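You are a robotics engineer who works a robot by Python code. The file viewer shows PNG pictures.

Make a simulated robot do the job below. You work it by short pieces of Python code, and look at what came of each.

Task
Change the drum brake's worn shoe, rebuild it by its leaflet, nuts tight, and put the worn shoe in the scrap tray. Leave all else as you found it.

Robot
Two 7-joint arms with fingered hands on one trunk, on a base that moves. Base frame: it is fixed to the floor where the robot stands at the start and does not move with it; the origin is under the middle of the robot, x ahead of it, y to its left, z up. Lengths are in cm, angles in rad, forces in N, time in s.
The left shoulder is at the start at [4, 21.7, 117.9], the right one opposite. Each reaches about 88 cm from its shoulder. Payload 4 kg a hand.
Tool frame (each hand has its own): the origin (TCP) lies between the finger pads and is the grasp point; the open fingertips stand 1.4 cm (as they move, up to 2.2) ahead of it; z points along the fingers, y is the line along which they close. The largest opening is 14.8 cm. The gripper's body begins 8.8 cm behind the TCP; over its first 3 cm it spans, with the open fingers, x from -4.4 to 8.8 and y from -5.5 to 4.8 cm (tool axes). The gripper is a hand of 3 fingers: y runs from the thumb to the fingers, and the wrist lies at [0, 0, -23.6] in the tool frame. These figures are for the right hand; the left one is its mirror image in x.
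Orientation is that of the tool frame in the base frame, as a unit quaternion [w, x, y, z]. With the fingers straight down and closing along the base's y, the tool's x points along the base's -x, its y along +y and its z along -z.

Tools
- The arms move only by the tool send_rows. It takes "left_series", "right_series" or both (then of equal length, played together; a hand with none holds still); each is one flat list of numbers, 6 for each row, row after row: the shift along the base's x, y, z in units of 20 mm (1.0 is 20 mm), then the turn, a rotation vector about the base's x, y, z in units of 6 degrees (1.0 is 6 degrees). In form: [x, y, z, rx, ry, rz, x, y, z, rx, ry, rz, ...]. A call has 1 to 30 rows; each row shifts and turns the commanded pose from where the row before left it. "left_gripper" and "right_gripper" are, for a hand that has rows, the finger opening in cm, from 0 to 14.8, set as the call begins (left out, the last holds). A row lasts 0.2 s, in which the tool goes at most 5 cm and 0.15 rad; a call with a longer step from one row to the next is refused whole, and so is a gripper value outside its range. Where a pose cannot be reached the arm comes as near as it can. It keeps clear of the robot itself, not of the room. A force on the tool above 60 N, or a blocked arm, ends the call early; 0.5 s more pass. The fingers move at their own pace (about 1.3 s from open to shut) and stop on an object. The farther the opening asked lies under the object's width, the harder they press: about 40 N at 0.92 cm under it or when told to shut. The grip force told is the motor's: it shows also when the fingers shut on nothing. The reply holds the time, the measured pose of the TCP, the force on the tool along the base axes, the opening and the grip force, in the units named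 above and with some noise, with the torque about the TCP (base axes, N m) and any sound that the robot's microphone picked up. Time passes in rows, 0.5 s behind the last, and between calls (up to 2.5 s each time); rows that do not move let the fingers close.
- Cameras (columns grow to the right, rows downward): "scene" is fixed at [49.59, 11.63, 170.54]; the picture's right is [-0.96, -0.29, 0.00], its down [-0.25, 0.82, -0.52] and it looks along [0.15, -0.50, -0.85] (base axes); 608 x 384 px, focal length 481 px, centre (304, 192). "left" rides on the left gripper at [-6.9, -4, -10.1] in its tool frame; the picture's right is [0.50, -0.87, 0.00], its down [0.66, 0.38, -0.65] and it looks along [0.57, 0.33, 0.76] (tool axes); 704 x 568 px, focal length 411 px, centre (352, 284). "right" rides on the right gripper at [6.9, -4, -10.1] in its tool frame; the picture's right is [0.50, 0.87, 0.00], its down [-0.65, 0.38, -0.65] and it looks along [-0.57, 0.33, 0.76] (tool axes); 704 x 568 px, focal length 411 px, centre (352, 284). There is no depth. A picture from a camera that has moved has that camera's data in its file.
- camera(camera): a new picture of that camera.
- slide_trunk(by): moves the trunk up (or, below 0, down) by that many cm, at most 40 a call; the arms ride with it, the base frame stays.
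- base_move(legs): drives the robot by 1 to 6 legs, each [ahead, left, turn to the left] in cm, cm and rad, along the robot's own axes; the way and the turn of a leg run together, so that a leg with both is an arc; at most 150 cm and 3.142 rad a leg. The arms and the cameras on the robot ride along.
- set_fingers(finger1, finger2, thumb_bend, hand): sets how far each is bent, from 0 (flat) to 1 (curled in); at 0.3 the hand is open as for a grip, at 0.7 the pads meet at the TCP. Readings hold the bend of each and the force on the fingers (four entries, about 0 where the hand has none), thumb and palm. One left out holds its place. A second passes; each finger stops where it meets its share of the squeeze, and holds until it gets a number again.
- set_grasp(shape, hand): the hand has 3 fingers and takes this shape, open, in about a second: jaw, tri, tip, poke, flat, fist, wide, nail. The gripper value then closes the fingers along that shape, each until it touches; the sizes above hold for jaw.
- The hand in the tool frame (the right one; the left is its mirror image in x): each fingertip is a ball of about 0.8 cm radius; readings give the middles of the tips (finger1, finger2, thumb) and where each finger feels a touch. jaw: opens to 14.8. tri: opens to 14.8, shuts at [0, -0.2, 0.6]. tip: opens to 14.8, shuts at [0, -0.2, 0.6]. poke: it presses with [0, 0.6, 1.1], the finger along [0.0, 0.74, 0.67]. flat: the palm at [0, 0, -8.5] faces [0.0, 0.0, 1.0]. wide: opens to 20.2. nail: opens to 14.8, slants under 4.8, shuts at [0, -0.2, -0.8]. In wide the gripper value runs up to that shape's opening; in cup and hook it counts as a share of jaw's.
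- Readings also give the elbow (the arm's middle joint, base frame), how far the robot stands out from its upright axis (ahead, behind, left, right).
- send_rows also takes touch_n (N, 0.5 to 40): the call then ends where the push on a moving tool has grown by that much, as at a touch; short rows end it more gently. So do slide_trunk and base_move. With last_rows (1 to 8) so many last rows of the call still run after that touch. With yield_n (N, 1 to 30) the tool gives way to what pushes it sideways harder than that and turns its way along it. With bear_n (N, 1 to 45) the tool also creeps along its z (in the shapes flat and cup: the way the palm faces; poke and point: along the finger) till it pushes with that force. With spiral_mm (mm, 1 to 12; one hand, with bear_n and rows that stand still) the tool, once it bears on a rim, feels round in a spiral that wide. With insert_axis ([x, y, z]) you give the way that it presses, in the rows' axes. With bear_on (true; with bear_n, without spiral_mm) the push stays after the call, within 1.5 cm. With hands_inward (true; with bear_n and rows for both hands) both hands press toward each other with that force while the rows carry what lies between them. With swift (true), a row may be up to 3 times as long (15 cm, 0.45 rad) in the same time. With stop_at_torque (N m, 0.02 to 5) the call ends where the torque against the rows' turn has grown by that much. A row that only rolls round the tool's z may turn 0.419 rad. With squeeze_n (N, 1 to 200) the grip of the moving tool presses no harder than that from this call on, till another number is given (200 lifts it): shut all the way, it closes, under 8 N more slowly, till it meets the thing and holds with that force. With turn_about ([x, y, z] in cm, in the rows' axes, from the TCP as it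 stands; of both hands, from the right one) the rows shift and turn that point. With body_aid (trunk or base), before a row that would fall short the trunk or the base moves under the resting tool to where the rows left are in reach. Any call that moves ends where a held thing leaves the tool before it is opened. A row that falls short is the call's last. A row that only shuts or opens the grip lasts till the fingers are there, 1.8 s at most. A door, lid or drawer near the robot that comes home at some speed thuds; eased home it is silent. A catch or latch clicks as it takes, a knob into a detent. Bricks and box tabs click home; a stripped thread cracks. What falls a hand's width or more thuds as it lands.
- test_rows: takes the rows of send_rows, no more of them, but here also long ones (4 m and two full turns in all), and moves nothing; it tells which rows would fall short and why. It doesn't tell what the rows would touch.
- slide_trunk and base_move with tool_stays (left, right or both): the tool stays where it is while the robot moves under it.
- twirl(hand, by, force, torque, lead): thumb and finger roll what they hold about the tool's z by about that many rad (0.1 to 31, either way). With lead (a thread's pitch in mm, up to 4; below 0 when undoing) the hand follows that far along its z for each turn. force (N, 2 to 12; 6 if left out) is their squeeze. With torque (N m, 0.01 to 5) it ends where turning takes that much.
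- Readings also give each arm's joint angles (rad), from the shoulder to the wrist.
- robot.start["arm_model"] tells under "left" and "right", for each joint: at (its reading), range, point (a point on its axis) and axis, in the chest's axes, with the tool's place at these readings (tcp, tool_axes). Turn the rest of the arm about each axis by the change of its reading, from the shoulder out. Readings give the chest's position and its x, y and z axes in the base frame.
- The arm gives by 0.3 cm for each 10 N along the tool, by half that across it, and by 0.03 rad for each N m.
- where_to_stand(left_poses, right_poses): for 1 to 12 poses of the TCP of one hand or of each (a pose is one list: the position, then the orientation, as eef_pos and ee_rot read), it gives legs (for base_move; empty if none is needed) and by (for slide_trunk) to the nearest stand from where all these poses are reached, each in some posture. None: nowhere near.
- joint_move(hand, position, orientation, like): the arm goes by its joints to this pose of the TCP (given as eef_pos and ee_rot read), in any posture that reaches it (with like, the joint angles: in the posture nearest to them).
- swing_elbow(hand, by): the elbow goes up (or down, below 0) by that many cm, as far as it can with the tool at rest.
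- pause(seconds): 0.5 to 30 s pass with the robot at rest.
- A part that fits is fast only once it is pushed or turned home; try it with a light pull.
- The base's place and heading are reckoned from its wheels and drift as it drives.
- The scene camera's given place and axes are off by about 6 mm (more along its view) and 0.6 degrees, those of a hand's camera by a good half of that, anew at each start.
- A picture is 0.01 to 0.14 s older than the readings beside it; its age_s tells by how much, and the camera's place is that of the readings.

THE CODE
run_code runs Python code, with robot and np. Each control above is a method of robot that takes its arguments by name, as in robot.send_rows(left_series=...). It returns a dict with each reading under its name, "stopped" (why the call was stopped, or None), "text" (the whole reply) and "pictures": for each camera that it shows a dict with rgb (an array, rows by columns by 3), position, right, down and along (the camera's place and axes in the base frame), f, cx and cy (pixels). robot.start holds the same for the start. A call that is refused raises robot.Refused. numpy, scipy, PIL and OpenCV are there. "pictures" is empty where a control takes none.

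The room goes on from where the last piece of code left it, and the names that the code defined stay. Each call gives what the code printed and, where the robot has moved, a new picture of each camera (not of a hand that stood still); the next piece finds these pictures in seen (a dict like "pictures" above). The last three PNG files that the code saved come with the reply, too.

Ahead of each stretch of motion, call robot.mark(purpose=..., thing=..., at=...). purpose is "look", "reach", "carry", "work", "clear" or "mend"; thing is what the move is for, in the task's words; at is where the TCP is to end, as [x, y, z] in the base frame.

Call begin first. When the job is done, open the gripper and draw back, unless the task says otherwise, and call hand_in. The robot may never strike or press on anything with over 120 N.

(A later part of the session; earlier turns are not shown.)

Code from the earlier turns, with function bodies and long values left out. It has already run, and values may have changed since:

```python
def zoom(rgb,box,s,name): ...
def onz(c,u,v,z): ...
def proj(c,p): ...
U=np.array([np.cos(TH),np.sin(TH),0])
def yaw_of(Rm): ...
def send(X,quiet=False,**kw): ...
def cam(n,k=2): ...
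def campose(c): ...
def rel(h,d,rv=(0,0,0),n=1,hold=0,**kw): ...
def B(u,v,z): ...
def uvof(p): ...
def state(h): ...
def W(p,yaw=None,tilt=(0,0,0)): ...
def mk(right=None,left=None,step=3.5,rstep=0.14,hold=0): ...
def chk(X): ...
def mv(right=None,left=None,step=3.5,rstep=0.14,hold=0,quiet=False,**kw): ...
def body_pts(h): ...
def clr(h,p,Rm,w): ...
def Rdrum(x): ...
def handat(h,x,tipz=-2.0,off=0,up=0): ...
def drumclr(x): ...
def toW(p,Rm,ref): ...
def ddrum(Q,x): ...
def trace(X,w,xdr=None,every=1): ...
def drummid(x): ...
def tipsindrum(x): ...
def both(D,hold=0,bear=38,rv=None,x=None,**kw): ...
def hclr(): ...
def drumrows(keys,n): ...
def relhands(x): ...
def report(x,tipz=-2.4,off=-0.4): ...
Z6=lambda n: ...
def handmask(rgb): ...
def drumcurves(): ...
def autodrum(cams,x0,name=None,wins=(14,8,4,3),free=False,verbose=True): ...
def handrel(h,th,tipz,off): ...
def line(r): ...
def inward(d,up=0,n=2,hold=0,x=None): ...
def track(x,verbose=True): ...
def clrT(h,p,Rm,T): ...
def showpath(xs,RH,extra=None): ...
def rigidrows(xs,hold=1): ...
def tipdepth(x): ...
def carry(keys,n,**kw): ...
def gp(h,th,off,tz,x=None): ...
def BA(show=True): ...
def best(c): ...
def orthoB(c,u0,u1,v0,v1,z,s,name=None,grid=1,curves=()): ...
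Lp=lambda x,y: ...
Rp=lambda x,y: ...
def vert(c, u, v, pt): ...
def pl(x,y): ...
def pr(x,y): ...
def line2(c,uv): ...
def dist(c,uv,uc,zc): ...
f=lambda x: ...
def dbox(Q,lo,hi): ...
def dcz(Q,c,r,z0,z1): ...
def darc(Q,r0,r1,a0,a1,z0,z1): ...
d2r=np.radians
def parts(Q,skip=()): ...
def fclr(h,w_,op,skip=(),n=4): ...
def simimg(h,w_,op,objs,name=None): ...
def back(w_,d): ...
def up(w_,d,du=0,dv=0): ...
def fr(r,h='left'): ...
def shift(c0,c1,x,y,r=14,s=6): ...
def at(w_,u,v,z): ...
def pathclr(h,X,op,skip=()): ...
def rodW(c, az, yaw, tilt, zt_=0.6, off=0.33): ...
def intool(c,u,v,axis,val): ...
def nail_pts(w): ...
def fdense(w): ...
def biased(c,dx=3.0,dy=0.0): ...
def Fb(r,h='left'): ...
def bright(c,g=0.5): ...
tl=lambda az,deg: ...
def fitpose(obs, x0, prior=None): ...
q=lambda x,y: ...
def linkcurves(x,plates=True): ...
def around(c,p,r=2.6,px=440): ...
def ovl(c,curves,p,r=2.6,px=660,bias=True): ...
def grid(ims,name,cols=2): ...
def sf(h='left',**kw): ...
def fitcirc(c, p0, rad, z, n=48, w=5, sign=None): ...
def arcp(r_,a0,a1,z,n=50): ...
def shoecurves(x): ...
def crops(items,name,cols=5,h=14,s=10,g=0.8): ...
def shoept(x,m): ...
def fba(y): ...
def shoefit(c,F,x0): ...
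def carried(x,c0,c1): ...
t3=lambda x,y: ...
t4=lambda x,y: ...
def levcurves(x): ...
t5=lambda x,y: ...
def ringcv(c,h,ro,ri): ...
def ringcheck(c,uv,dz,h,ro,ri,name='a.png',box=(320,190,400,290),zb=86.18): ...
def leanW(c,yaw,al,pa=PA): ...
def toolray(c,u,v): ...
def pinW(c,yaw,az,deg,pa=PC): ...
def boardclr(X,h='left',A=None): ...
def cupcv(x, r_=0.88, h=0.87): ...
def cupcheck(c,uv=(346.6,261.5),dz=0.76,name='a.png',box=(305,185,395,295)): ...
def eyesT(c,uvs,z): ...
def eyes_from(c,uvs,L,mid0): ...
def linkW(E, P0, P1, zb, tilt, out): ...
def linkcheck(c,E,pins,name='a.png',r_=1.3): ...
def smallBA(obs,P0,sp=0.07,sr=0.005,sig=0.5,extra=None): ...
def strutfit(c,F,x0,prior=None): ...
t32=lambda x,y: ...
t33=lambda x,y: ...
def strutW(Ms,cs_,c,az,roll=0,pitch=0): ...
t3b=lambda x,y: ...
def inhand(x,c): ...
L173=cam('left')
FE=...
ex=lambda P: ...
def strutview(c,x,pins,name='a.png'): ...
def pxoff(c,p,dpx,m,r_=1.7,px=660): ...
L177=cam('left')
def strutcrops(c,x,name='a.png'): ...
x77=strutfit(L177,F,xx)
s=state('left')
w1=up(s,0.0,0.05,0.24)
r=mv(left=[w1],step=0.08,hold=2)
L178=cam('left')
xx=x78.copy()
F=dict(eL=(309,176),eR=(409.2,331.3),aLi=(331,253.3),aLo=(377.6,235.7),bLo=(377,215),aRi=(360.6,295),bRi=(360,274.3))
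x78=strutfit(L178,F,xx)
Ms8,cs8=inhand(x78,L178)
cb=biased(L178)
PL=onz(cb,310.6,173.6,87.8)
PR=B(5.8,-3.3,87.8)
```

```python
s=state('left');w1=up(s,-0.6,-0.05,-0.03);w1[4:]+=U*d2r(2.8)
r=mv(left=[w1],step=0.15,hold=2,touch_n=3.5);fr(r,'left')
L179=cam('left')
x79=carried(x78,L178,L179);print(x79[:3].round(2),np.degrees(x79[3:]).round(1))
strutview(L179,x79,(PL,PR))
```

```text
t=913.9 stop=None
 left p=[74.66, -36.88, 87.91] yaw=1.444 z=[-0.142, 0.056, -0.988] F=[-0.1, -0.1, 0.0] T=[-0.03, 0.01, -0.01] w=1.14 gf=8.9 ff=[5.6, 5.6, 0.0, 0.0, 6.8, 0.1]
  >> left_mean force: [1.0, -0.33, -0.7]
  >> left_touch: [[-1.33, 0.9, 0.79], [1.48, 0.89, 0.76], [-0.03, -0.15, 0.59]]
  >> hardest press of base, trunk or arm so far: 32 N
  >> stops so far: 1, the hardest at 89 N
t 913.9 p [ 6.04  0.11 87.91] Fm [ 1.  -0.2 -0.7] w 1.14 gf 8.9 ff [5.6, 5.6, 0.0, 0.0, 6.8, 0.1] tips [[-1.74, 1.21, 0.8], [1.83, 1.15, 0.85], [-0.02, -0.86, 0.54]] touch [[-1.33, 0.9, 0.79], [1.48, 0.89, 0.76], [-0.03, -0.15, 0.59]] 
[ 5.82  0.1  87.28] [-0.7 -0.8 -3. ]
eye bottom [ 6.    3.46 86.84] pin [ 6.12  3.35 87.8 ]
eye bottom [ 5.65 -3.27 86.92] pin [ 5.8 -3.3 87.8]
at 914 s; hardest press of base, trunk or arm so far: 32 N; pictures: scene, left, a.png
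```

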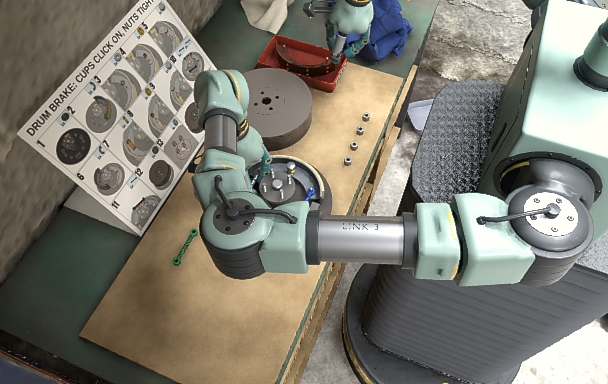

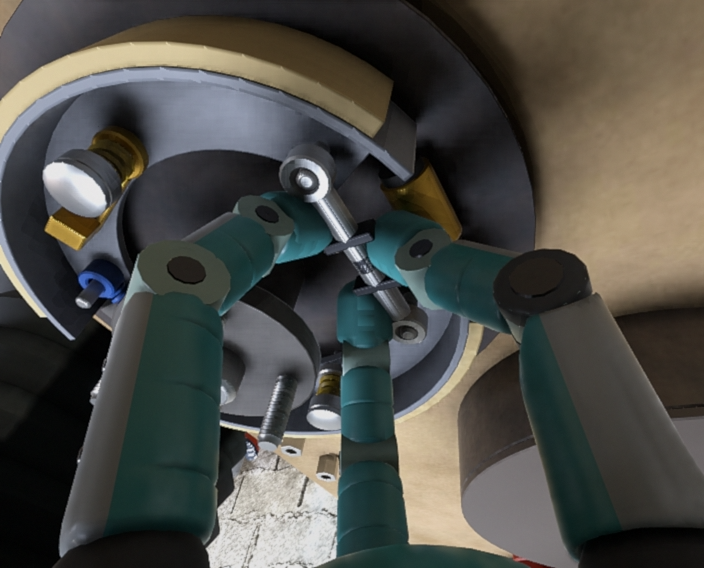

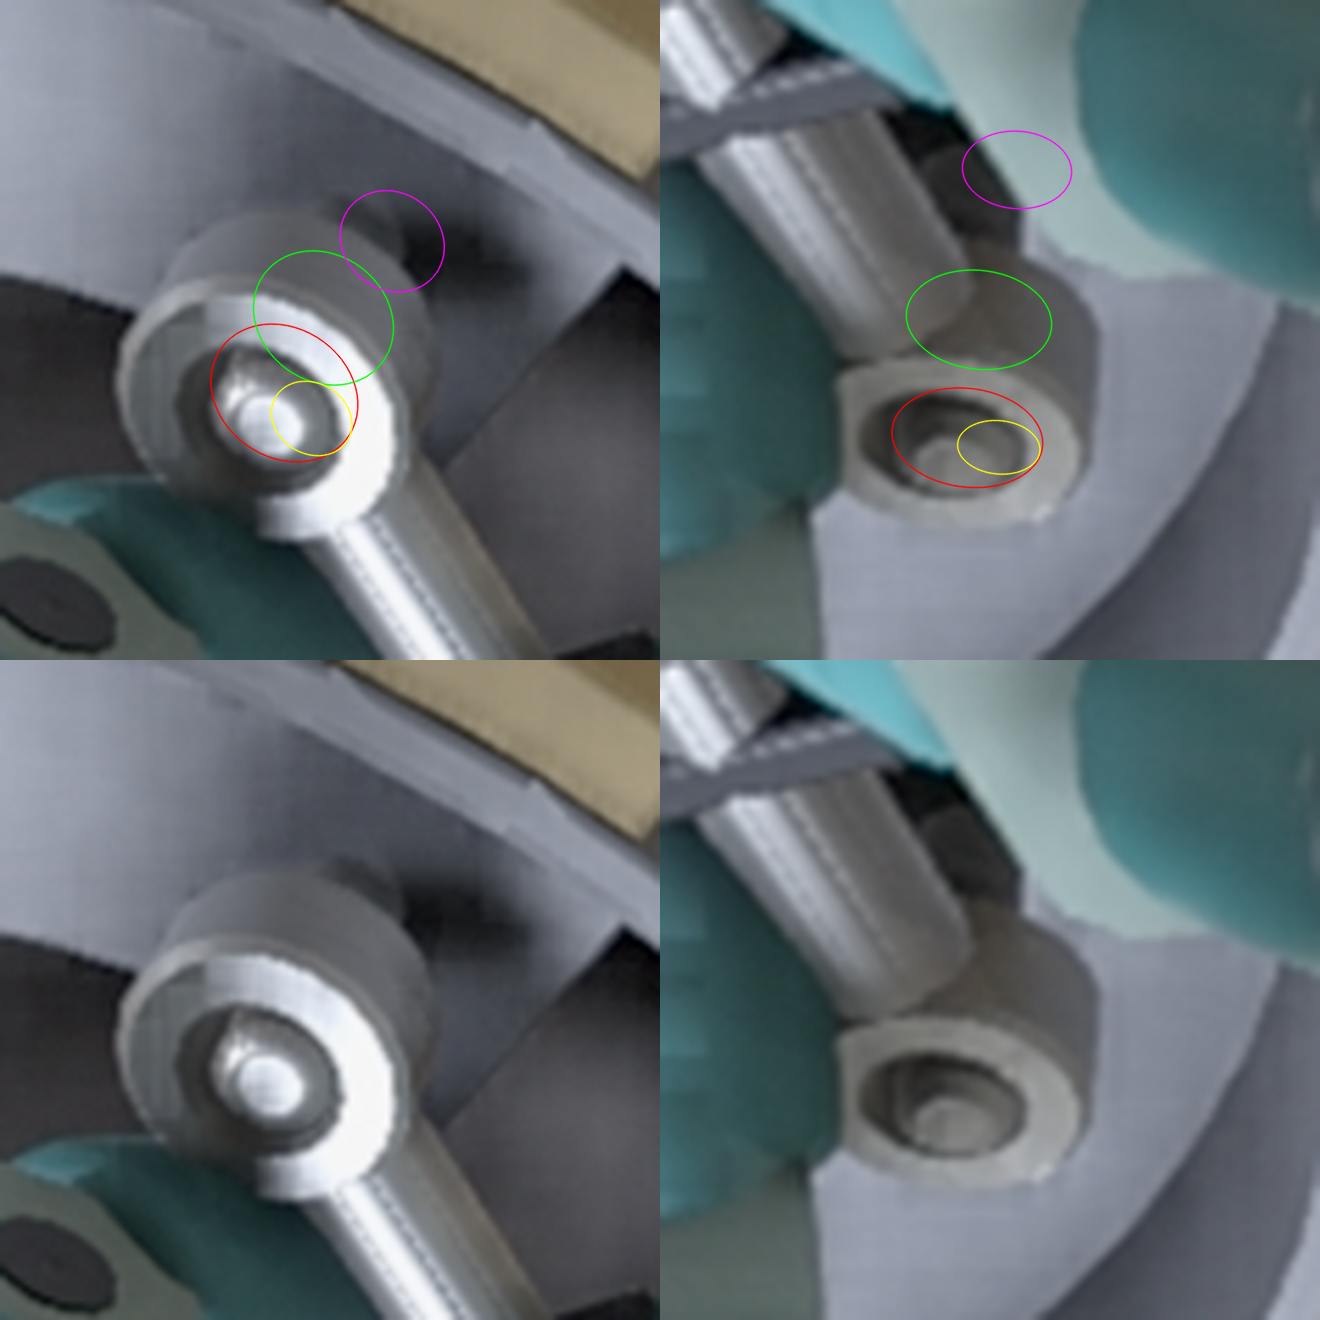

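```python
FE.update(cupR=(-0.06,-6.57,88.54),pL=(5.92,3.4,87.8),pR=(5.55,-3.3,87.8),pNL=(-5.69,3.44,87.88),cupL=(0.17,6.54,88.55))
it=[]
for n in ['L176','L177','L179']:
    c=globals()[n];cb=biased(c)
    for k in ('pL','pR','cupL','cupR','sFR','pNL'):
        uv=proj(cb,B(*FE[k]));it.append((n+' '+k,c,np.clip(uv,(0,0),(703,567))))
crops(it,'a.png',cols=6,h=20,s=6)
```

```text
at 914 s; hardest press of base, trunk or arm so far: 32 N; pictures: a.png
```

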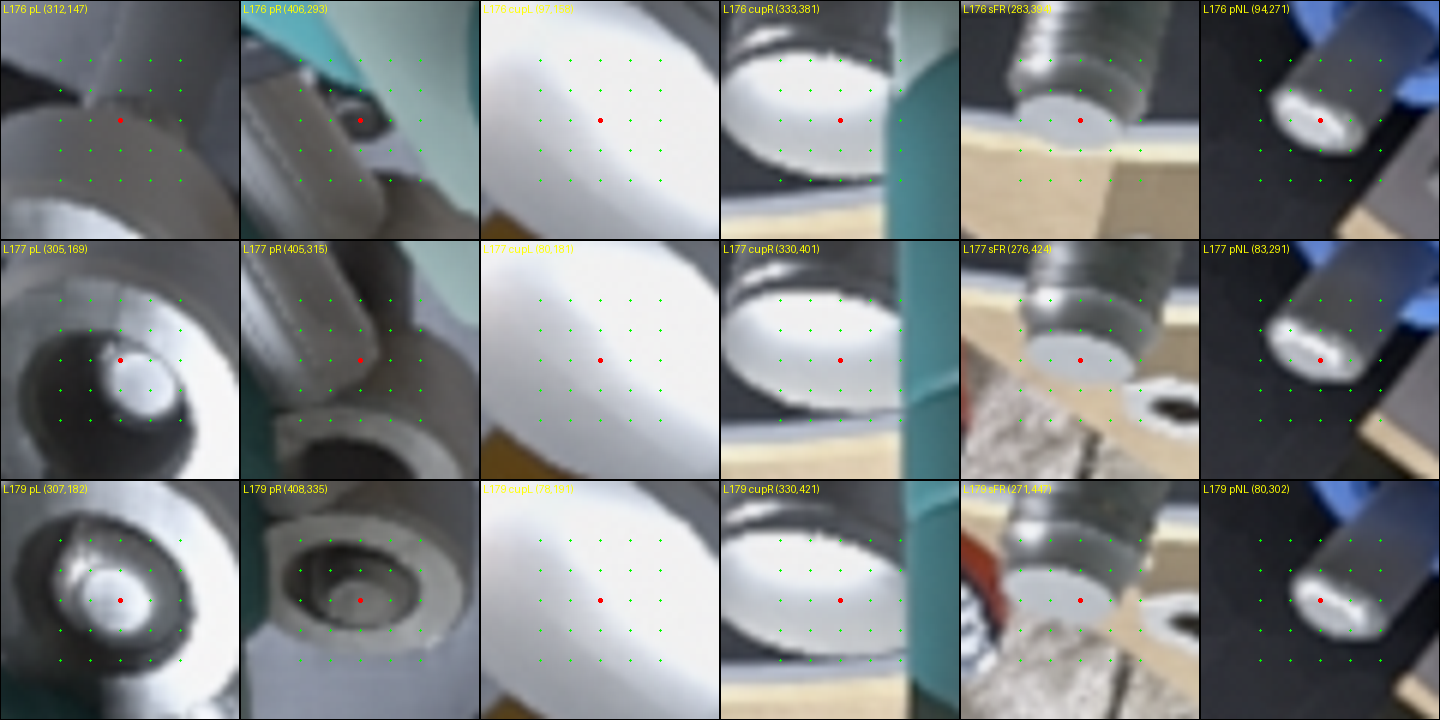

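```python
s=state('left');w1=up(s,-0.25,0.03,-0.3);w1[3]+=d2r(1.2)
r=mv(left=[w1],step=0.1,hold=2,touch_n=4);fr(r,'left')
L180=cam('left')
it=[]
for n in ['L179','L180']:
    c=globals()[n];cb=biased(c)
    for k in ('pL','pR','cupR','sFR','pNL'):
        uv=proj(cb,B(*FE[k]));it.append((n+' '+k,c,np.clip(uv,(0,0),(703,567))))
crops(it,'a.png',cols=5,h=20,s=6)
```

```text
t=915.5 stop=None
 left p=[74.78, -37.16, 87.62] yaw=1.469 z=[-0.141, 0.058, -0.988] F=[0.9, 1.2, -1.1] T=[-0.02, 0.0, -0.04] w=1.19 gf=9.1 ff=[6.1, 5.3, 0.0, 0.0, 6.5, 0.0]
  >> left_mean force: [0.43, 0.85, 0.02]
  >> left_touch: [[-1.38, 0.9, 0.86], [1.53, 0.96, 0.84], [0.05, -0.16, 0.57]]
  >> hardest press of base, trunk or arm so far: 32 N
  >> stops so far: 1, the hardest at 89 N
t 915.5 p [ 6.19 -0.16 87.62] Fm [0.3 0.9 0. ] w 1.19 gf 9.1 ff [6.1, 5.3, 0.0, 0.0, 6.5, 0.0] tips [[-1.74, 1.21, 0.8], [1.83, 1.15, 0.85], [-0.02, -0.86, 0.54]] touch [[-1.38, 0.9, 0.86], [1.53, 0.96, 0.84], [0.05, -0.16, 0.57]]
at 916 s; hardest press of base, trunk or arm so far: 32 N; pictures: scene, a.png
```

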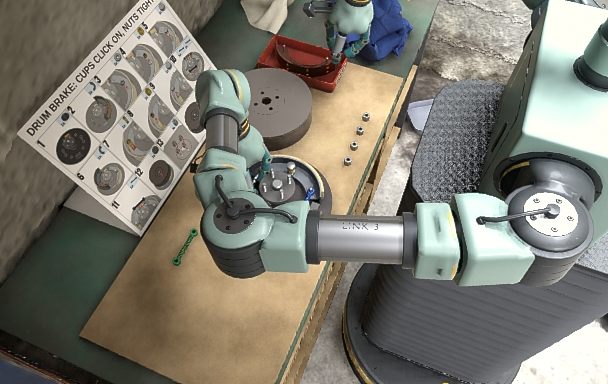

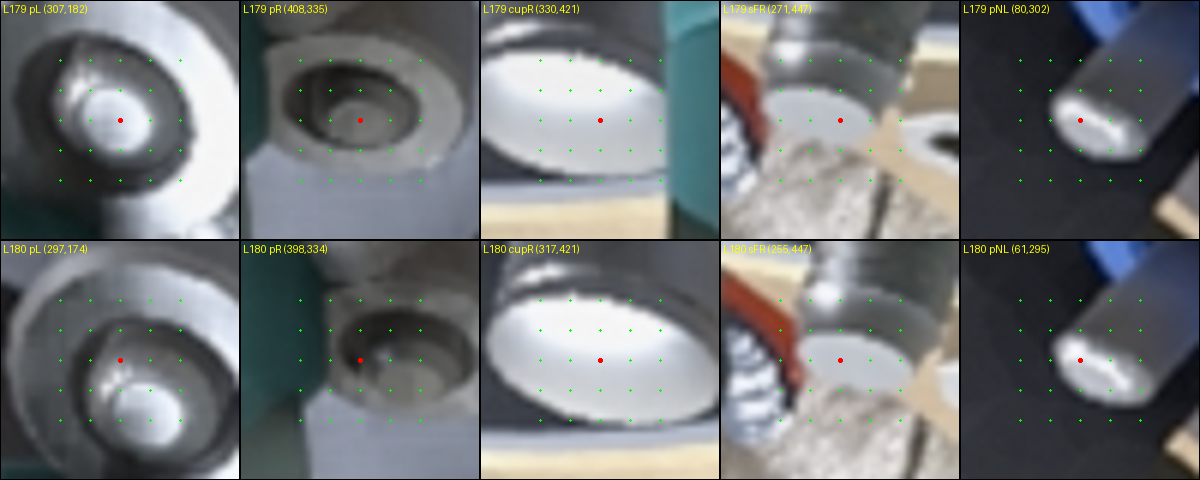

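```python
s=state('left')
robot.mark(purpose='clear',thing='adjuster strut',at=[float(a) for a in up(s,4)[:3]])
r=sf('left',finger1=0.608,finger2=0.608,thumb_bend=0.665)
L181=cam('left')
zoom(bright(L181,0.7)['rgb'],(240,100,480,370),4,'a.png')
```

```text
t 916.9 p [ 6.15 -0.29 87.85] Fm [-0.5  0.1  1.3] w 1.99 gf 1.7 ff [0.0, 0.0, 0.0, 0.0, 4.1, 0.0] tips [[-2.23, 1.29, 0.72], [2.19, 1.29, 0.71], [0.04, -1.51, 0.52]] touch [None, None, [0.49, -1.54, 1.5]] 
  bend [0.6, 0.6, 0.67] fingers
at 917 s; hardest press of base, trunk or arm so far: 32 N; pictures: scene, left, a.png
```

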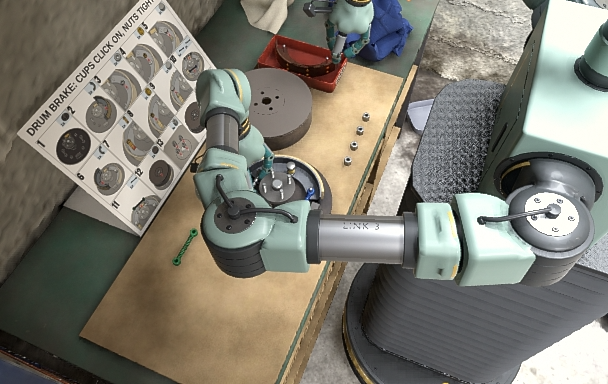

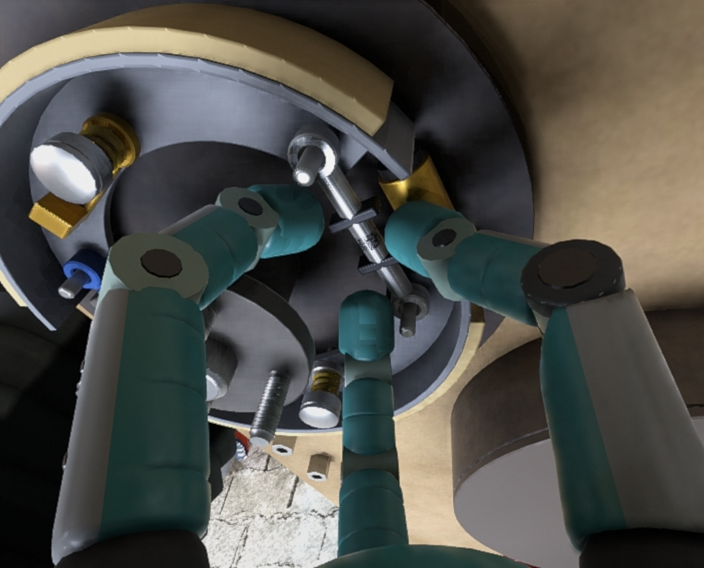

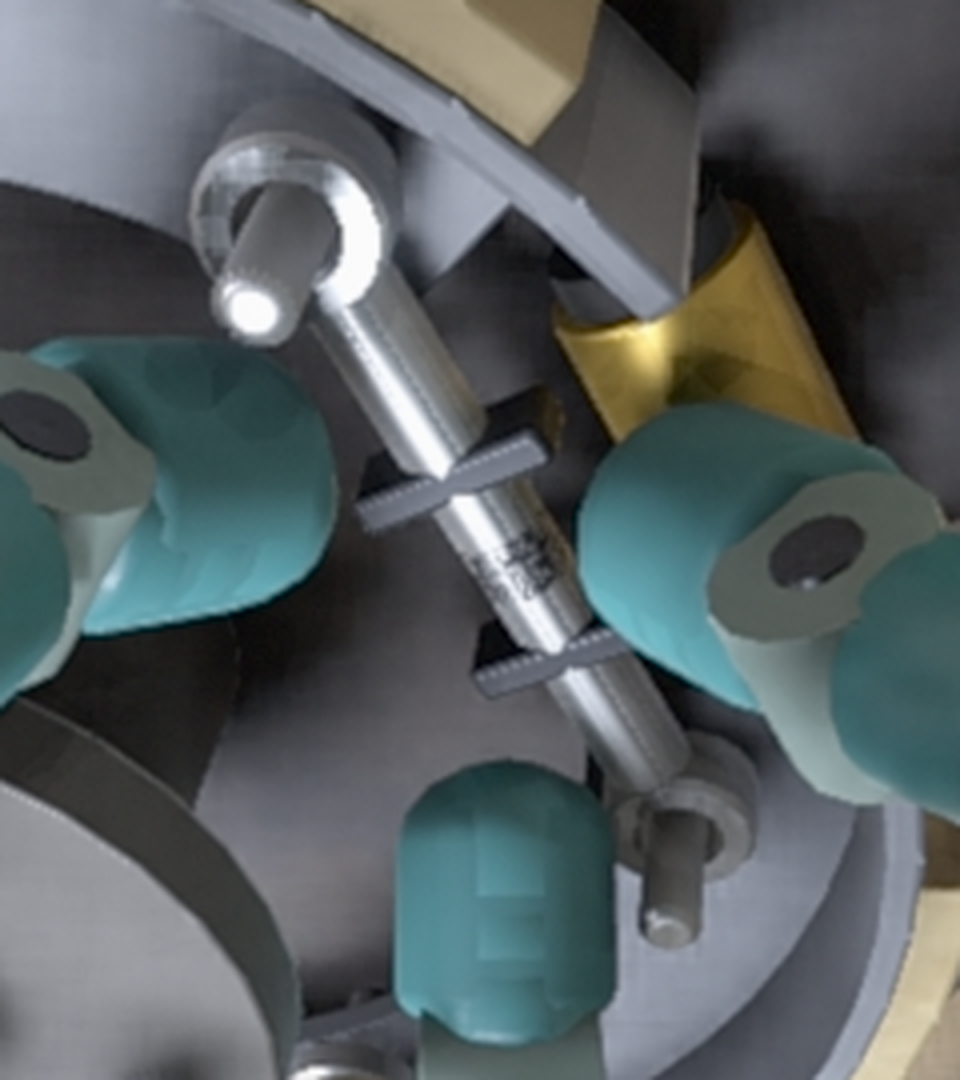

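```python
print(uvof(onz(biased(L173),318.5,98.5,84.05)).round(2))
s=state('left');w0=up(s,1.0,0.05);w1=up(s,4.2,0.5,0.5)
X=mk(left=[w0,w1],step=1.2);pathclr('left',X,2.0,skip=('wcyl',))
r=send(X,squeeze_n=200)
gh=W(B(12.82,16.2,85.9),1.465)
robot.mark(purpose='reach',thing='green return spring',at=[float(a) for a in B(12.82,16.2,83.15)])
s=state('left');w2=at(s,9.5,8.5,91.3);w2[4:]*=0.4;w3=up(gh,2.2,-0.3,-1.0)
X=mk(left=[w2,w3,gh],step=2.2,hold=1);pathclr('left',X,-2.9);print(chk(X)[:30])
r=send(X,left_gripper=2.9,squeeze_n=200);fr(r,'left')
L182=cam('left')
```

```text
[13.   19.7  84.05]
6 rows [('pins', (0.2, 0)), ('webR', (0.24, 0)), ('webL', (0.39, 0)), ('flange', (0.71, 1))]
t=918.6 stop=None
 left p=[75.29, -36.81, 91.86] yaw=1.469 z=[-0.137, 0.057, -0.989] F=[0.2, 0.6, -1.4] T=[-0.01, -0.01, 0.01] w=2.17 gf=0.1 ff=[0.0, 0.0, 0.0, 0.0, 0.1, 0.0]
  >> hardest press of base, trunk or arm so far: 32 N
  >> stops so far: 1, the hardest at 89 N
13 rows [('studs', (1.92, 0)), ('flange', (2.57, 0)), ('rimL', (3.22, 4)), ('pins', (3.74, 3))]
every row is in reach
left fin
t=922.3 stop=None
 left p=[82.95, -21.47, 85.85] yaw=1.463 z=[0.003, 0.003, -1.0] F=[0.9, 1.2, -0.5] T=[0.04, -0.01, -0.03] w=2.78 gf=0.1 ff=[0.0, 0.0, 0.0, 0.1, 0.0, 0.1]
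  >> hardest press of base, trunk or arm so far: 32 N
  >> stops so far: 1, the hardest at 89 N
t 922.3 p [12.85 16.23 85.85] Fm [ 0.8  1.3 -0.5] w 2.78 gf 0.1 ff [0.0, 0.0, 0.0, 0.1, 0.0, 0.1] tips [[-2.0, 1.1, -0.83], [1.86, 1.08, -0.8], [0.04, -2.23, -0.83]] touch None
at 922 s; hardest press of base, trunk or arm so far: 32 N; pictures: scene, left
```

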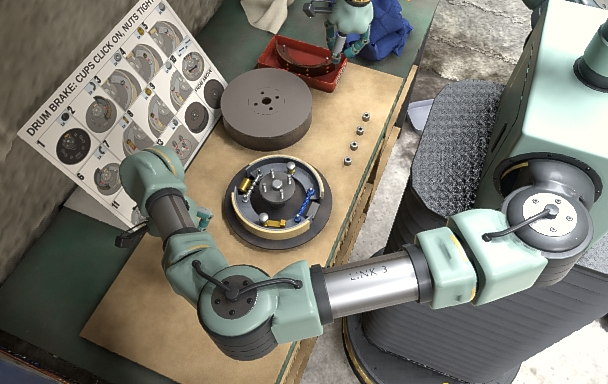

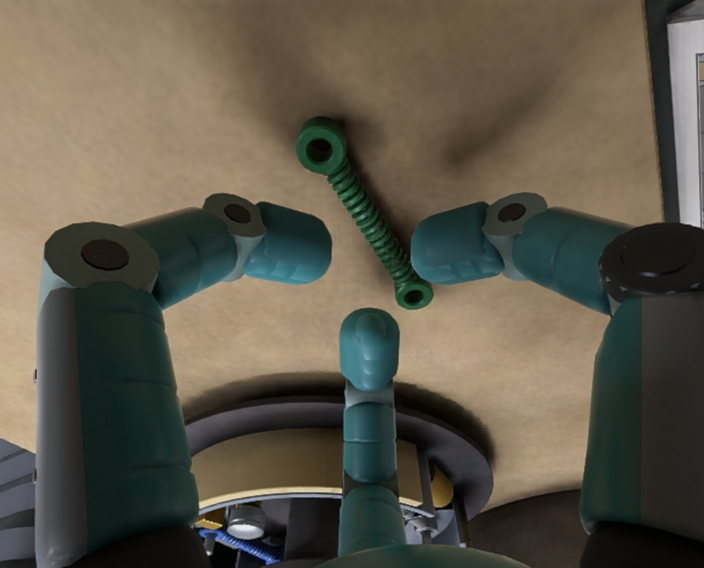

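```python
crops([('L',L182,(319,150)),('R',L182,(415,296))],'a.png',cols=2,h=26,s=10,g=0.6)
```

```text
at 922 s; hardest press of base, trunk or arm so far: 32 N; pictures: a.png
```

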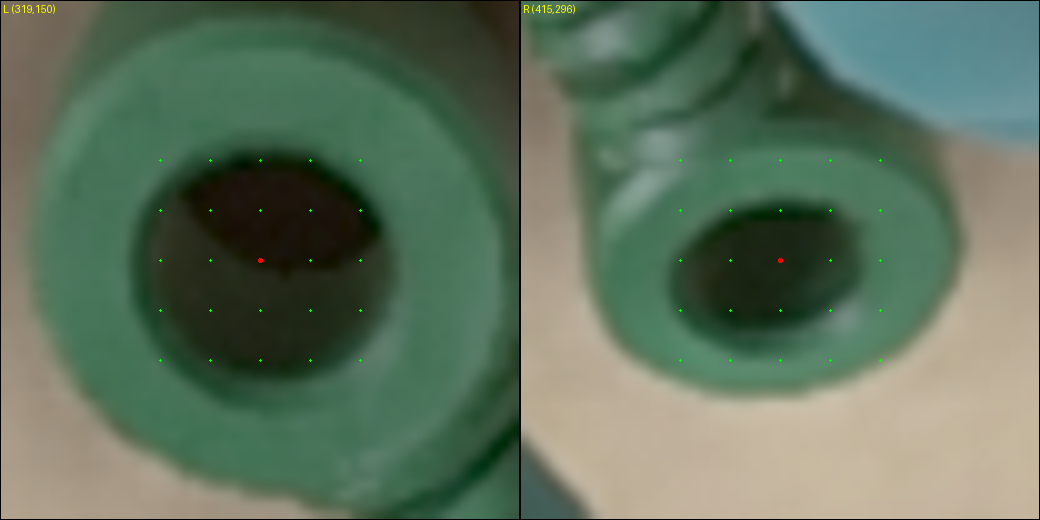

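```python
cb=biased(L182)
eL,eR=onz(cb,319.8,151.3,84.05),onz(cb,414.2,297.5,84.05);print(uvof(eL).round(2),uvof(eR).round(2),np.linalg.norm(eL-eR))
a=(eL-eR)/np.linalg.norm(eL-eR);yw=np.arctan2(a[1],a[0]);out=np.array([a[1],-a[0],0]);c_=(eL+eR)/2
p0,R0=campose(L182);s=state('left');print(yw,s[3],yaw_of(R0),uvof(p0),uvof(s[:3]))
tg=c_-0.33*out;tg[2]=83.5
g=W(tg+(s[:3]-p0)*[0.5,0.5,0],yw);print(uvof(g[:3]))
r=mv(left=[g],step=0.8,touch_n=4);fr(r,'left')
r=mv(left=[up(g,-0.5)],step=0.1,hold=2,touch_n=2.5);fr(r,'left')
L183=cam('left')
```

```text
[13.07 19.57 84.05] [12.95 12.72 84.05] 6.856008412627149
1.459446194583365 1.4653227120378711 1.465321410620759 [12.86 16.24 85.93] [12.81 16.2  85.88]
[12.66 16.13 83.5 ]
t=923.7 stop=None
 left p=[82.76, -21.64, 83.7] yaw=1.463 z=[0.0, 0.003, -1.0] F=[-0.4, 0.0, -0.1] T=[0.01, -0.01, 0.02] w=2.78 gf=0.0 ff=[0.0, 0.0, 0.0, 0.0, 0.0, 0.0]
  >> hardest press of base, trunk or arm so far: 32 N
  >> stops so far: 1, the hardest at 89 N
t 923.7 p [12.67 16.04 83.7 ] Fm [-0.4 -0.  -0.1] w 2.78 gf 0.0 ff [0.0, 0.0, 0.0, 0.0, 0.0, 0.0] tips [[-2.0, 1.1, -0.83], [1.86, 1.08, -0.8], [0.04, -2.23, -0.83]] touch None 
t=925.5 stop=None
 left p=[82.75, -21.64, 83.12] yaw=1.455 z=[-0.001, 0.001, -1.0] F=[0.9, -0.7, 0.7] T=[0.03, 0.02, -0.01] w=2.91 gf=0.1 ff=[0.5, 0.6, 0.1, 0.0, 0.4, 0.0]
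  >> left_mean force: [-0.08, -0.02, 0.82]
  >> left_touch: [[-1.65, 1.26, -0.13], [1.68, 1.12, -0.1], [-0.04, -2.16, -0.1]]
  >> hardest press of base, trunk or arm so far: 32 N
  >> stops so far: 1, the hardest at 89 N
t 925.5 p [12.66 16.04 83.12] Fm [-0.1 -0.   0.8] w 2.91 gf 0.1 ff [0.5, 0.6, 0.1, 0.0, 0.4, 0.0] tips [[-2.0, 1.1, -0.83], [1.86, 1.08, -0.8], [0.04, -2.23, -0.83]] touch [[-1.65, 1.26, -0.13], [1.68, 1.12, -0.1], [-0.04, -2.16, -0.1]]
at 925 s; hardest press of base, trunk or arm so far: 32 N; pictures: scene, left
```

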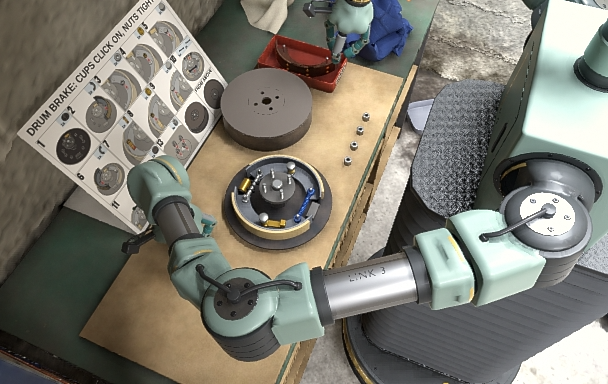

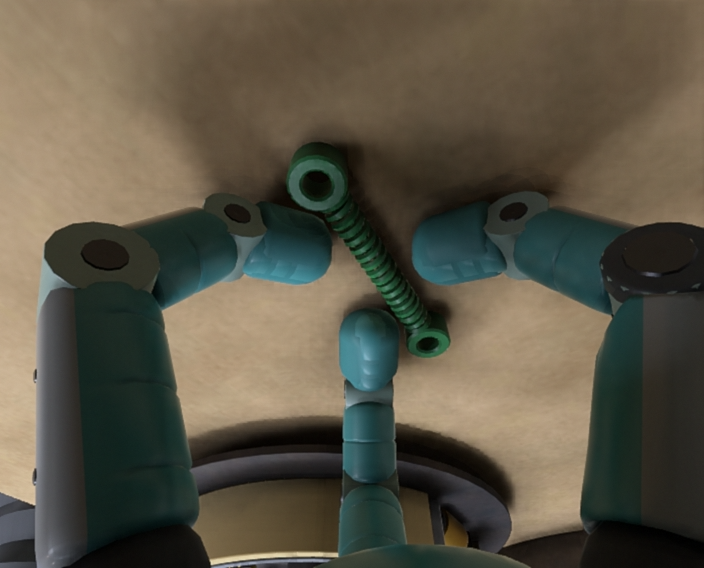

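```python
r=rel('left',[0,0,0],n=1,left_gripper=0,squeeze_n=6);fr(r,'left')
if min(r['left_finger forces'][i] for i in (0,1,4))<1.5:
    r=rel('left',[0,0,0],n=5);fr(r,'left')
L184=cam('left')
zoom(bright(L184,0.6)['rgb'],(250,120,490,380),4,'a.png')
```

```text
t=926.3 stop=None
 left p=[82.76, -21.66, 83.14] yaw=1.455 z=[0.0, 0.003, -1.0] F=[-0.7, 0.6, 1.6] T=[-0.01, -0.04, 0.02] w=1.48 gf=0.1 ff=[1.0, 0.9, 0.0, 0.1, 1.8, 0.0]
  >> left_mean force: [0.21, 0.33, 1.44]
  >> left_touch: [[-1.32, 0.27, -0.41], [1.14, 0.31, -0.45], [-0.04, -1.1, -0.36]]
  >> hardest press of base, trunk or arm so far: 32 N
  >> stops so far: 1, the hardest at 89 N
t 926.3 p [12.68 16.02 83.14] Fm [0.2 0.3 1.4] w 1.48 gf 0.1 ff [1.0, 0.9, 0.0, 0.1, 1.8, 0.0] tips [[-1.28, 0.7, -0.84], [1.21, 0.7, -0.75], [-0.02, -1.48, -0.84]] touch [[-1.32, 0.27, -0.41], [1.14, 0.31, -0.45], [-0.04, -1.1, -0.36]] 
t=927.5 stop=None
 left p=[82.76, -21.67, 83.16] yaw=1.455 z=[0.0, 0.003, -1.0] F=[-0.6, 0.0, 2.7] T=[0.02, 0.03, 0.0] w=0.73 gf=4.7 ff=[5.8, 6.8, 0.0, 0.0, 5.7, 0.2]
  >> left_mean force: [-0.75, -0.11, 2.34]
  >> left_touch: [[-0.29, 0.38, -0.45], [0.33, 0.21, -0.46], [0.03, -1.16, -0.56]]
  >> hardest press of base, trunk or arm so far: 32 N
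  >> stops so far: 1, the hardest at 89 N
t 927.5 p [12.68 16.01 83.16] Fm [-0.7 -0.2  2.3] w 0.73 gf 4.7 ff [5.8, 6.8, 0.0, 0.0, 5.7, 0.2] tips [[-0.69, 0.39, -0.78], [0.65, 0.41, -0.84], [0.01, -1.58, -0.83]] touch [[-0.29, 0.38, -0.45], [0.33, 0.21, -0.46], [0.03, -1.16, -0.56]]
at 927 s; hardest press of base, trunk or arm so far: 32 N; pictures: scene, left, a.png
```

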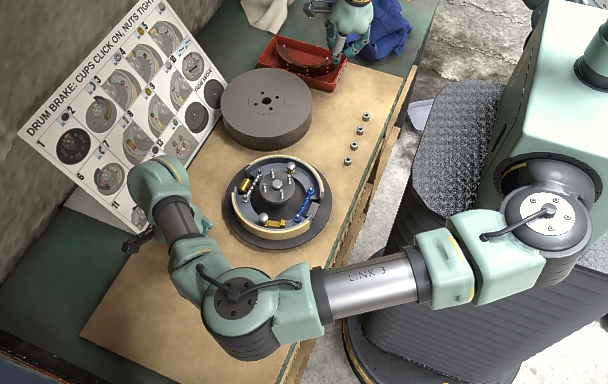

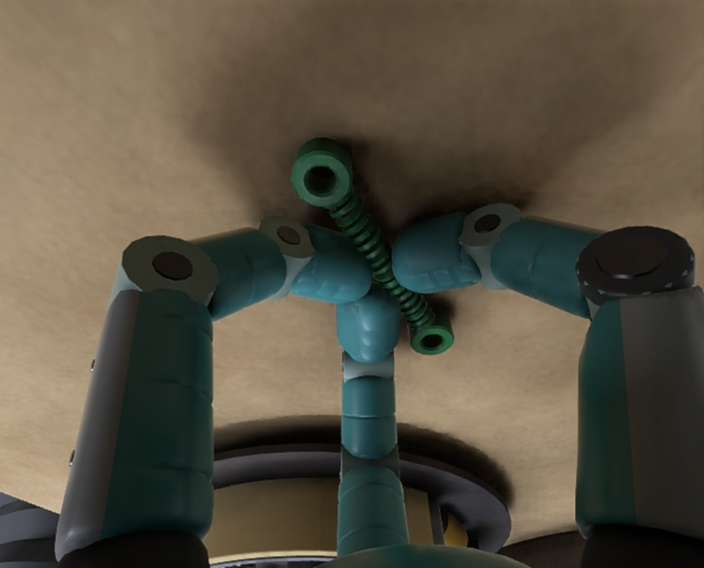

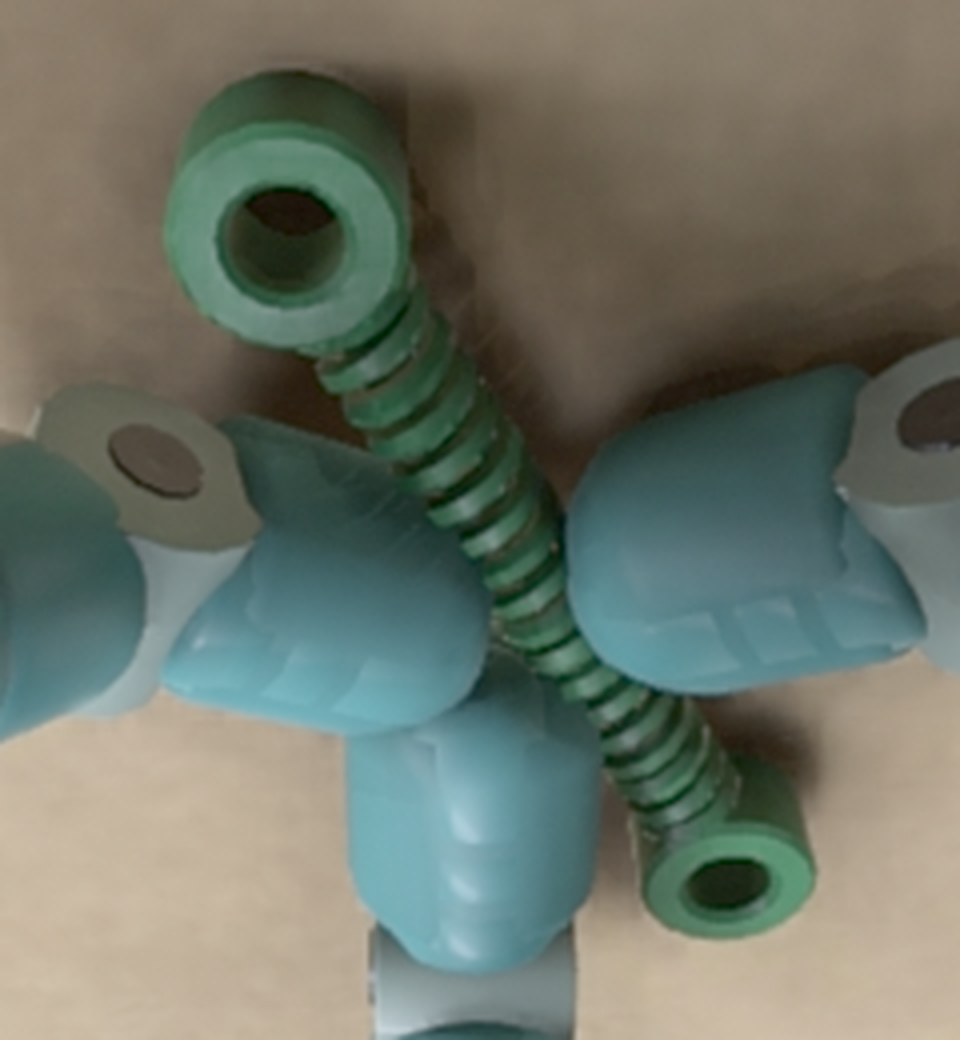

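```python
EG=eyesT(L184,[(321.7,180.8),(431.7,341)],84.05);print(EG.round(2),np.linalg.norm(EG[0]-EG[1]))
PL,PR=B(5.9,3.15,87.82),B(5.68,-3.53,87.82)
for tilt in (0,5,8):
    for zb in (90,88.3,87.3,86.9):
        w=linkW(EG,PL,PR,zb,d2r(tilt),U);print(tilt,zb,uvof(w[:3]).round(2),w[3:].round(3),fclr('left',w,-0.75))
wG=linkW(EG,PL,PR,90.2,d2r(5),U)
robot.mark(purpose='carry',thing='green return spring',at=[float(a) for a in linkW(EG,PL,PR,86.8,d2r(5),U)[:3]])
s=state('left')
r=mv(left=[up(s,0.8),up(s,4.2,-0.3,-0.6)],step=0.8,hold=1);fr(r,'left')
L185=cam('left');print(shift(L184,L185,322,181,r=16),shift(L184,L185,432,341,r=12))
```

```text
[[-3.56 -0.62 -0.87]
 [ 3.17 -0.63 -0.88]] 6.728828974063957
0 90 [ 5.16 -0.36 89.92] [ 1.44  0.   -0.    0.  ] [('flange', 0.36), ('studs', 0.51), ('hub', 2.16), ('rimR', 2.54)]
0 88.3 [ 5.16 -0.36 88.22] [ 1.44  0.   -0.    0.  ] [('flange', -0.24), ('studs', 0.51), ('rimR', 1.34), ('pins', 1.43)]
0 87.3 [ 5.16 -0.36 87.22] [ 1.44  0.   -0.    0.  ] [('flange', -0.15), ('studs', 0.51), ('rimR', 0.95), ('pins', 0.99)]
0 86.9 [ 5.16 -0.36 86.82] [ 1.44  0.   -0.    0.  ] [('flange', -0.08), ('studs', 0.54), ('wcyl', 0.72), ('webR', 0.83)]
5 90 [ 5.16 -0.36 89.98] [1.44 0.01 0.09 0.  ] [('flange', 0.5), ('studs', 0.63), ('hub', 2.31), ('rimR', 2.41)]
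5 88.3 [ 5.16 -0.36 88.28] [1.44 0.01 0.09 0.  ] [('flange', -0.15), ('studs', 0.63), ('rimR', 1.24), ('pins', 1.46)]
5 87.3 [ 5.16 -0.36 87.28] [1.44 0.01 0.09 0.  ] [('flange', -0.1), ('studs', 0.63), ('rimR', 0.91), ('pins', 0.96)]
5 86.9 [ 5.16 -0.36 86.88] [1.44 0.01 0.09 0.  ] [('flange', 0.02), ('wcyl', 0.6), ('studs', 0.66), ('pins', 0.86)]
8 90 [ 5.15 -0.36 90.01] [1.44 0.02 0.14 0.  ] [('flange', 0.57), ('studs', 0.71), ('rimR', 2.32), ('hub', 2.39)]
8 88.3 [ 5.15 -0.36 88.31] [1.44 0.02 0.14 0.  ] [('flange', -0.09), ('studs', 0.71), ('rimR', 1.18), ('pins', 1.48)]
8 87.3 [ 5.15 -0.36 87.31] [1.44 0.02 0.14 0.  ] [('flange', -0.06), ('studs', 0.71), ('rimR', 0.89), ('wcyl', 0.91)]
8 86.9 [ 5.15 -0.36 86.91] [1.44 0.02 0.14 0.  ] [('flange', 0.05), ('wcyl', 0.51), ('studs', 0.75), ('pins', 0.83)]
t=929.2 stop=None
 left p=[82.32, -22.26, 87.21] yaw=1.455 z=[0.0, 0.003, -1.0] F=[0.1, 0.8, -0.1] T=[0.03, -0.01, 0.02] w=0.73 gf=5.0 ff=[5.2, 5.9, 0.1, 0.0, 4.1, 0.0]
  >> left_touch: [[-0.17, 0.23, -0.37], [0.32, 0.23, -0.39], [-0.02, -1.02, -0.57]]
  >> hardest press of base, trunk or arm so far: 32 N
  >> stops so far: 1, the hardest at 89 N
t 929.2 p [12.29 15.38 87.21] Fm [ 0.   0.8 -0.1] w 0.73 gf 5.0 ff [5.2, 5.9, 0.1, 0.0, 4.1, 0.0] tips [[-0.69, 0.39, -0.78], [0.65, 0.41, -0.84], [0.01, -1.58, -0.83]] touch [[-0.17, 0.23, -0.37], [0.32, 0.23, -0.39], [-0.02, -1.02, -0.57]] 
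(np.float64(-6.0), np.float64(6.0), 0.466) (np.float64(0.75), np.float64(-1.75), 0.986)
at 929 s; hardest press of base, trunk or arm so far: 32 N; pictures: scene, left
```

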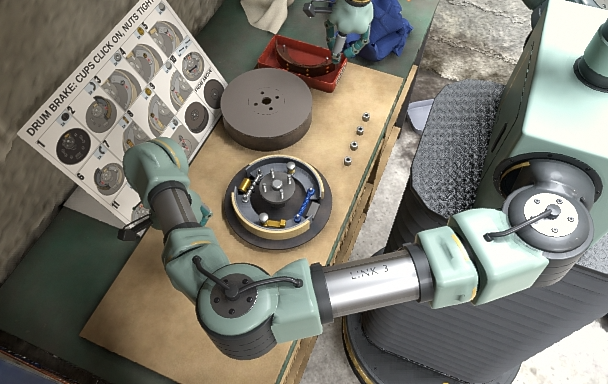

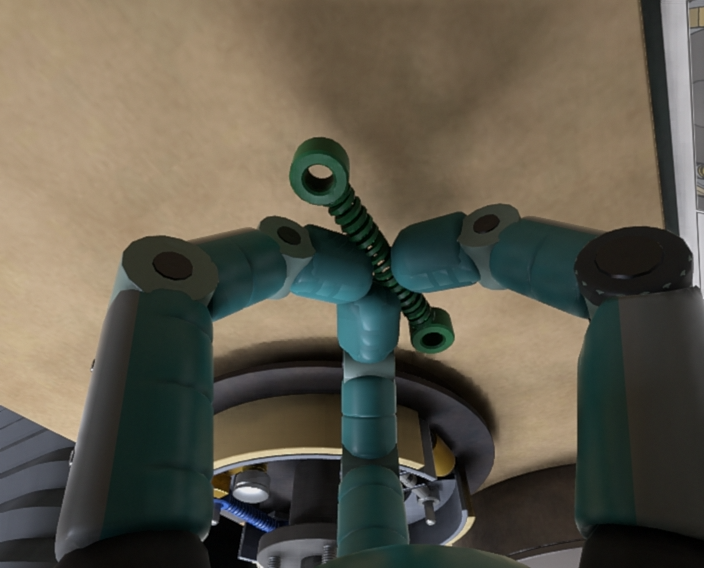

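```python
EG=eyes_from(L185,[(321.2,179.2),(432.4,339.3)],6.73,EG.mean(0));print(EG.round(2))
wG=linkW(EG,PL,PR,89.9,d2r(6),U);print(uvof(wG[:3]),wG[3:])
w1=at(wG,9.6,7.5,90.6);w1[4:]*=0.5;w2=up(wG,0.5,0.6,1.2)
X=mk(left=[w1,w2,up(wG,0,0.08)],step=1.8,hold=2);pathclr('left',X,-0.75);print(chk(X)[:30])
r=send(X);fr(r,'left')
L186=cam('left')
linkcheck(L186,EG,(PL,PR),r_=1.6)
```

```text
[[-3.6  -0.62 -0.85]
 [ 3.13 -0.67 -0.85]]
[ 5.13 -0.39 89.92] [1.44 0.01 0.1  0.  ]
15 rows [('flange', (0.51, 12)), ('studs', (0.72, 14)), ('rimL', (2.1, 9)), ('rimR', (2.29, 12))]
every row is in reach
left fin
t=932.7 stop=None
 left p=[73.82, -37.52, 89.97] yaw=1.439 z=[-0.109, 0.006, -0.994] F=[-0.6, -1.3, -0.3] T=[0.0, 0.0, -0.02] w=0.73 gf=6.1 ff=[5.5, 6.3, 0.0, 0.0, 5.0, 0.0]
  >> left_mean force: [0.04, -0.01, 0.35]
  >> left_touch: [[-0.23, 0.14, -0.29], [0.16, 0.18, -0.34], [0.09, -0.96, -0.39]]
  >> hardest press of base, trunk or arm so far: 32 N
  >> stops so far: 1, the hardest at 89 N
t 932.7 p [ 5.26 -0.61 89.97] Fm [ 0.  -0.   0.4] w 0.73 gf 6.1 ff [5.5, 6.3, 0.0, 0.0, 5.0, 0.0] tips [[-0.69, 0.39, -0.78], [0.65, 0.41, -0.84], [0.04, -1.5, -0.84]] touch [[-0.23, 0.14, -0.29], [0.16, 0.18, -0.34], [0.09, -0.96, -0.39]] 
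eye bottom [ 5.93  3.02 89.93] pin [ 5.9   3.15 87.82]
eye bottom [ 5.73 -3.71 89.97] pin [ 5.68 -3.53 87.82]
at 933 s; hardest press of base, trunk or arm so far: 32 N; pictures: scene, left, a.png
```

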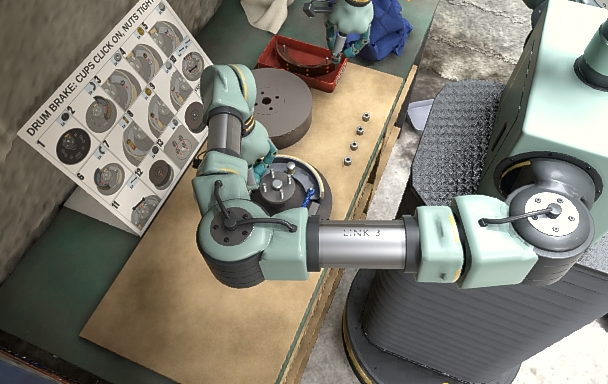

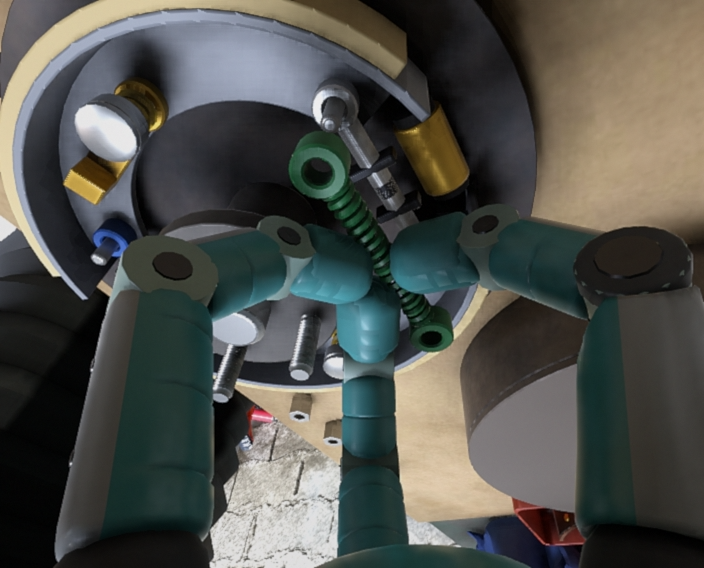

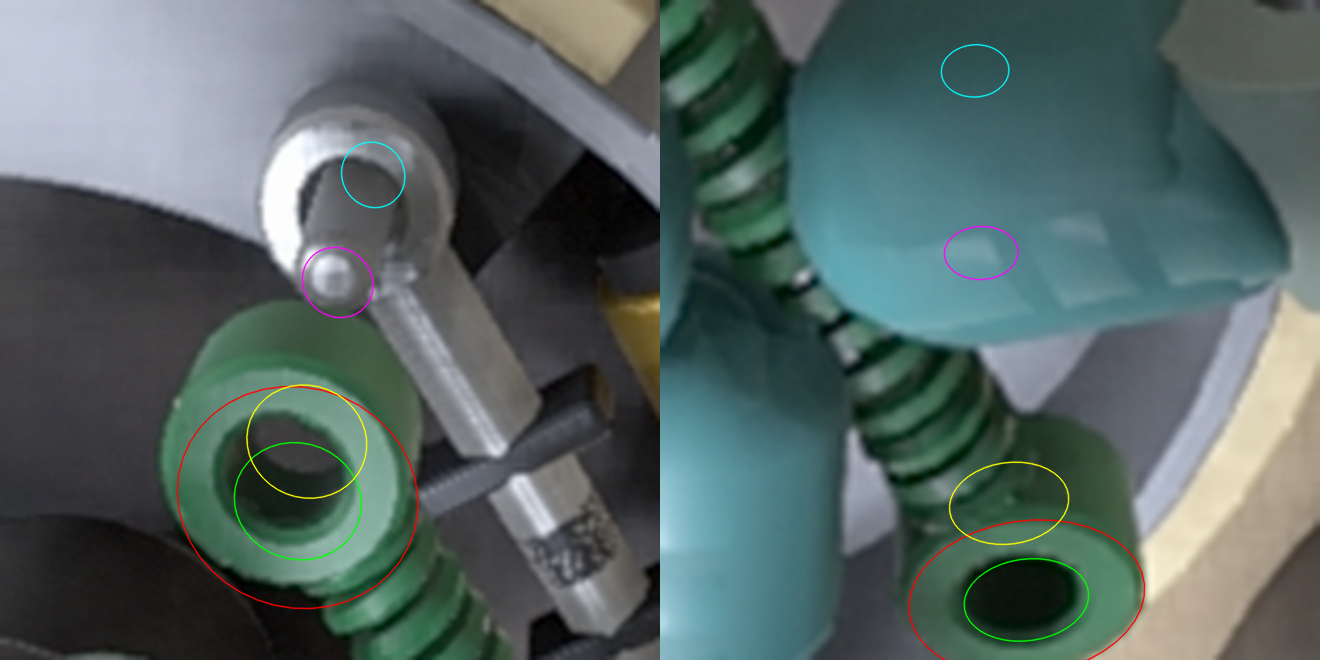

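```python
crops([('L',L186,(319,173)),('R',L186,(432,337)),('pin',L186,(329,124))],'a.png',cols=3,h=32,s=8,g=0.6)
crops([('L',L184,(321,178)),('R',L184,(432,337)),('L185',L185,(321,178))],'b.png',cols=3,h=32,s=8,g=0.6)
```

```text
at 933 s; hardest press of base, trunk or arm so far: 32 N; pictures: a.png, b.png
```

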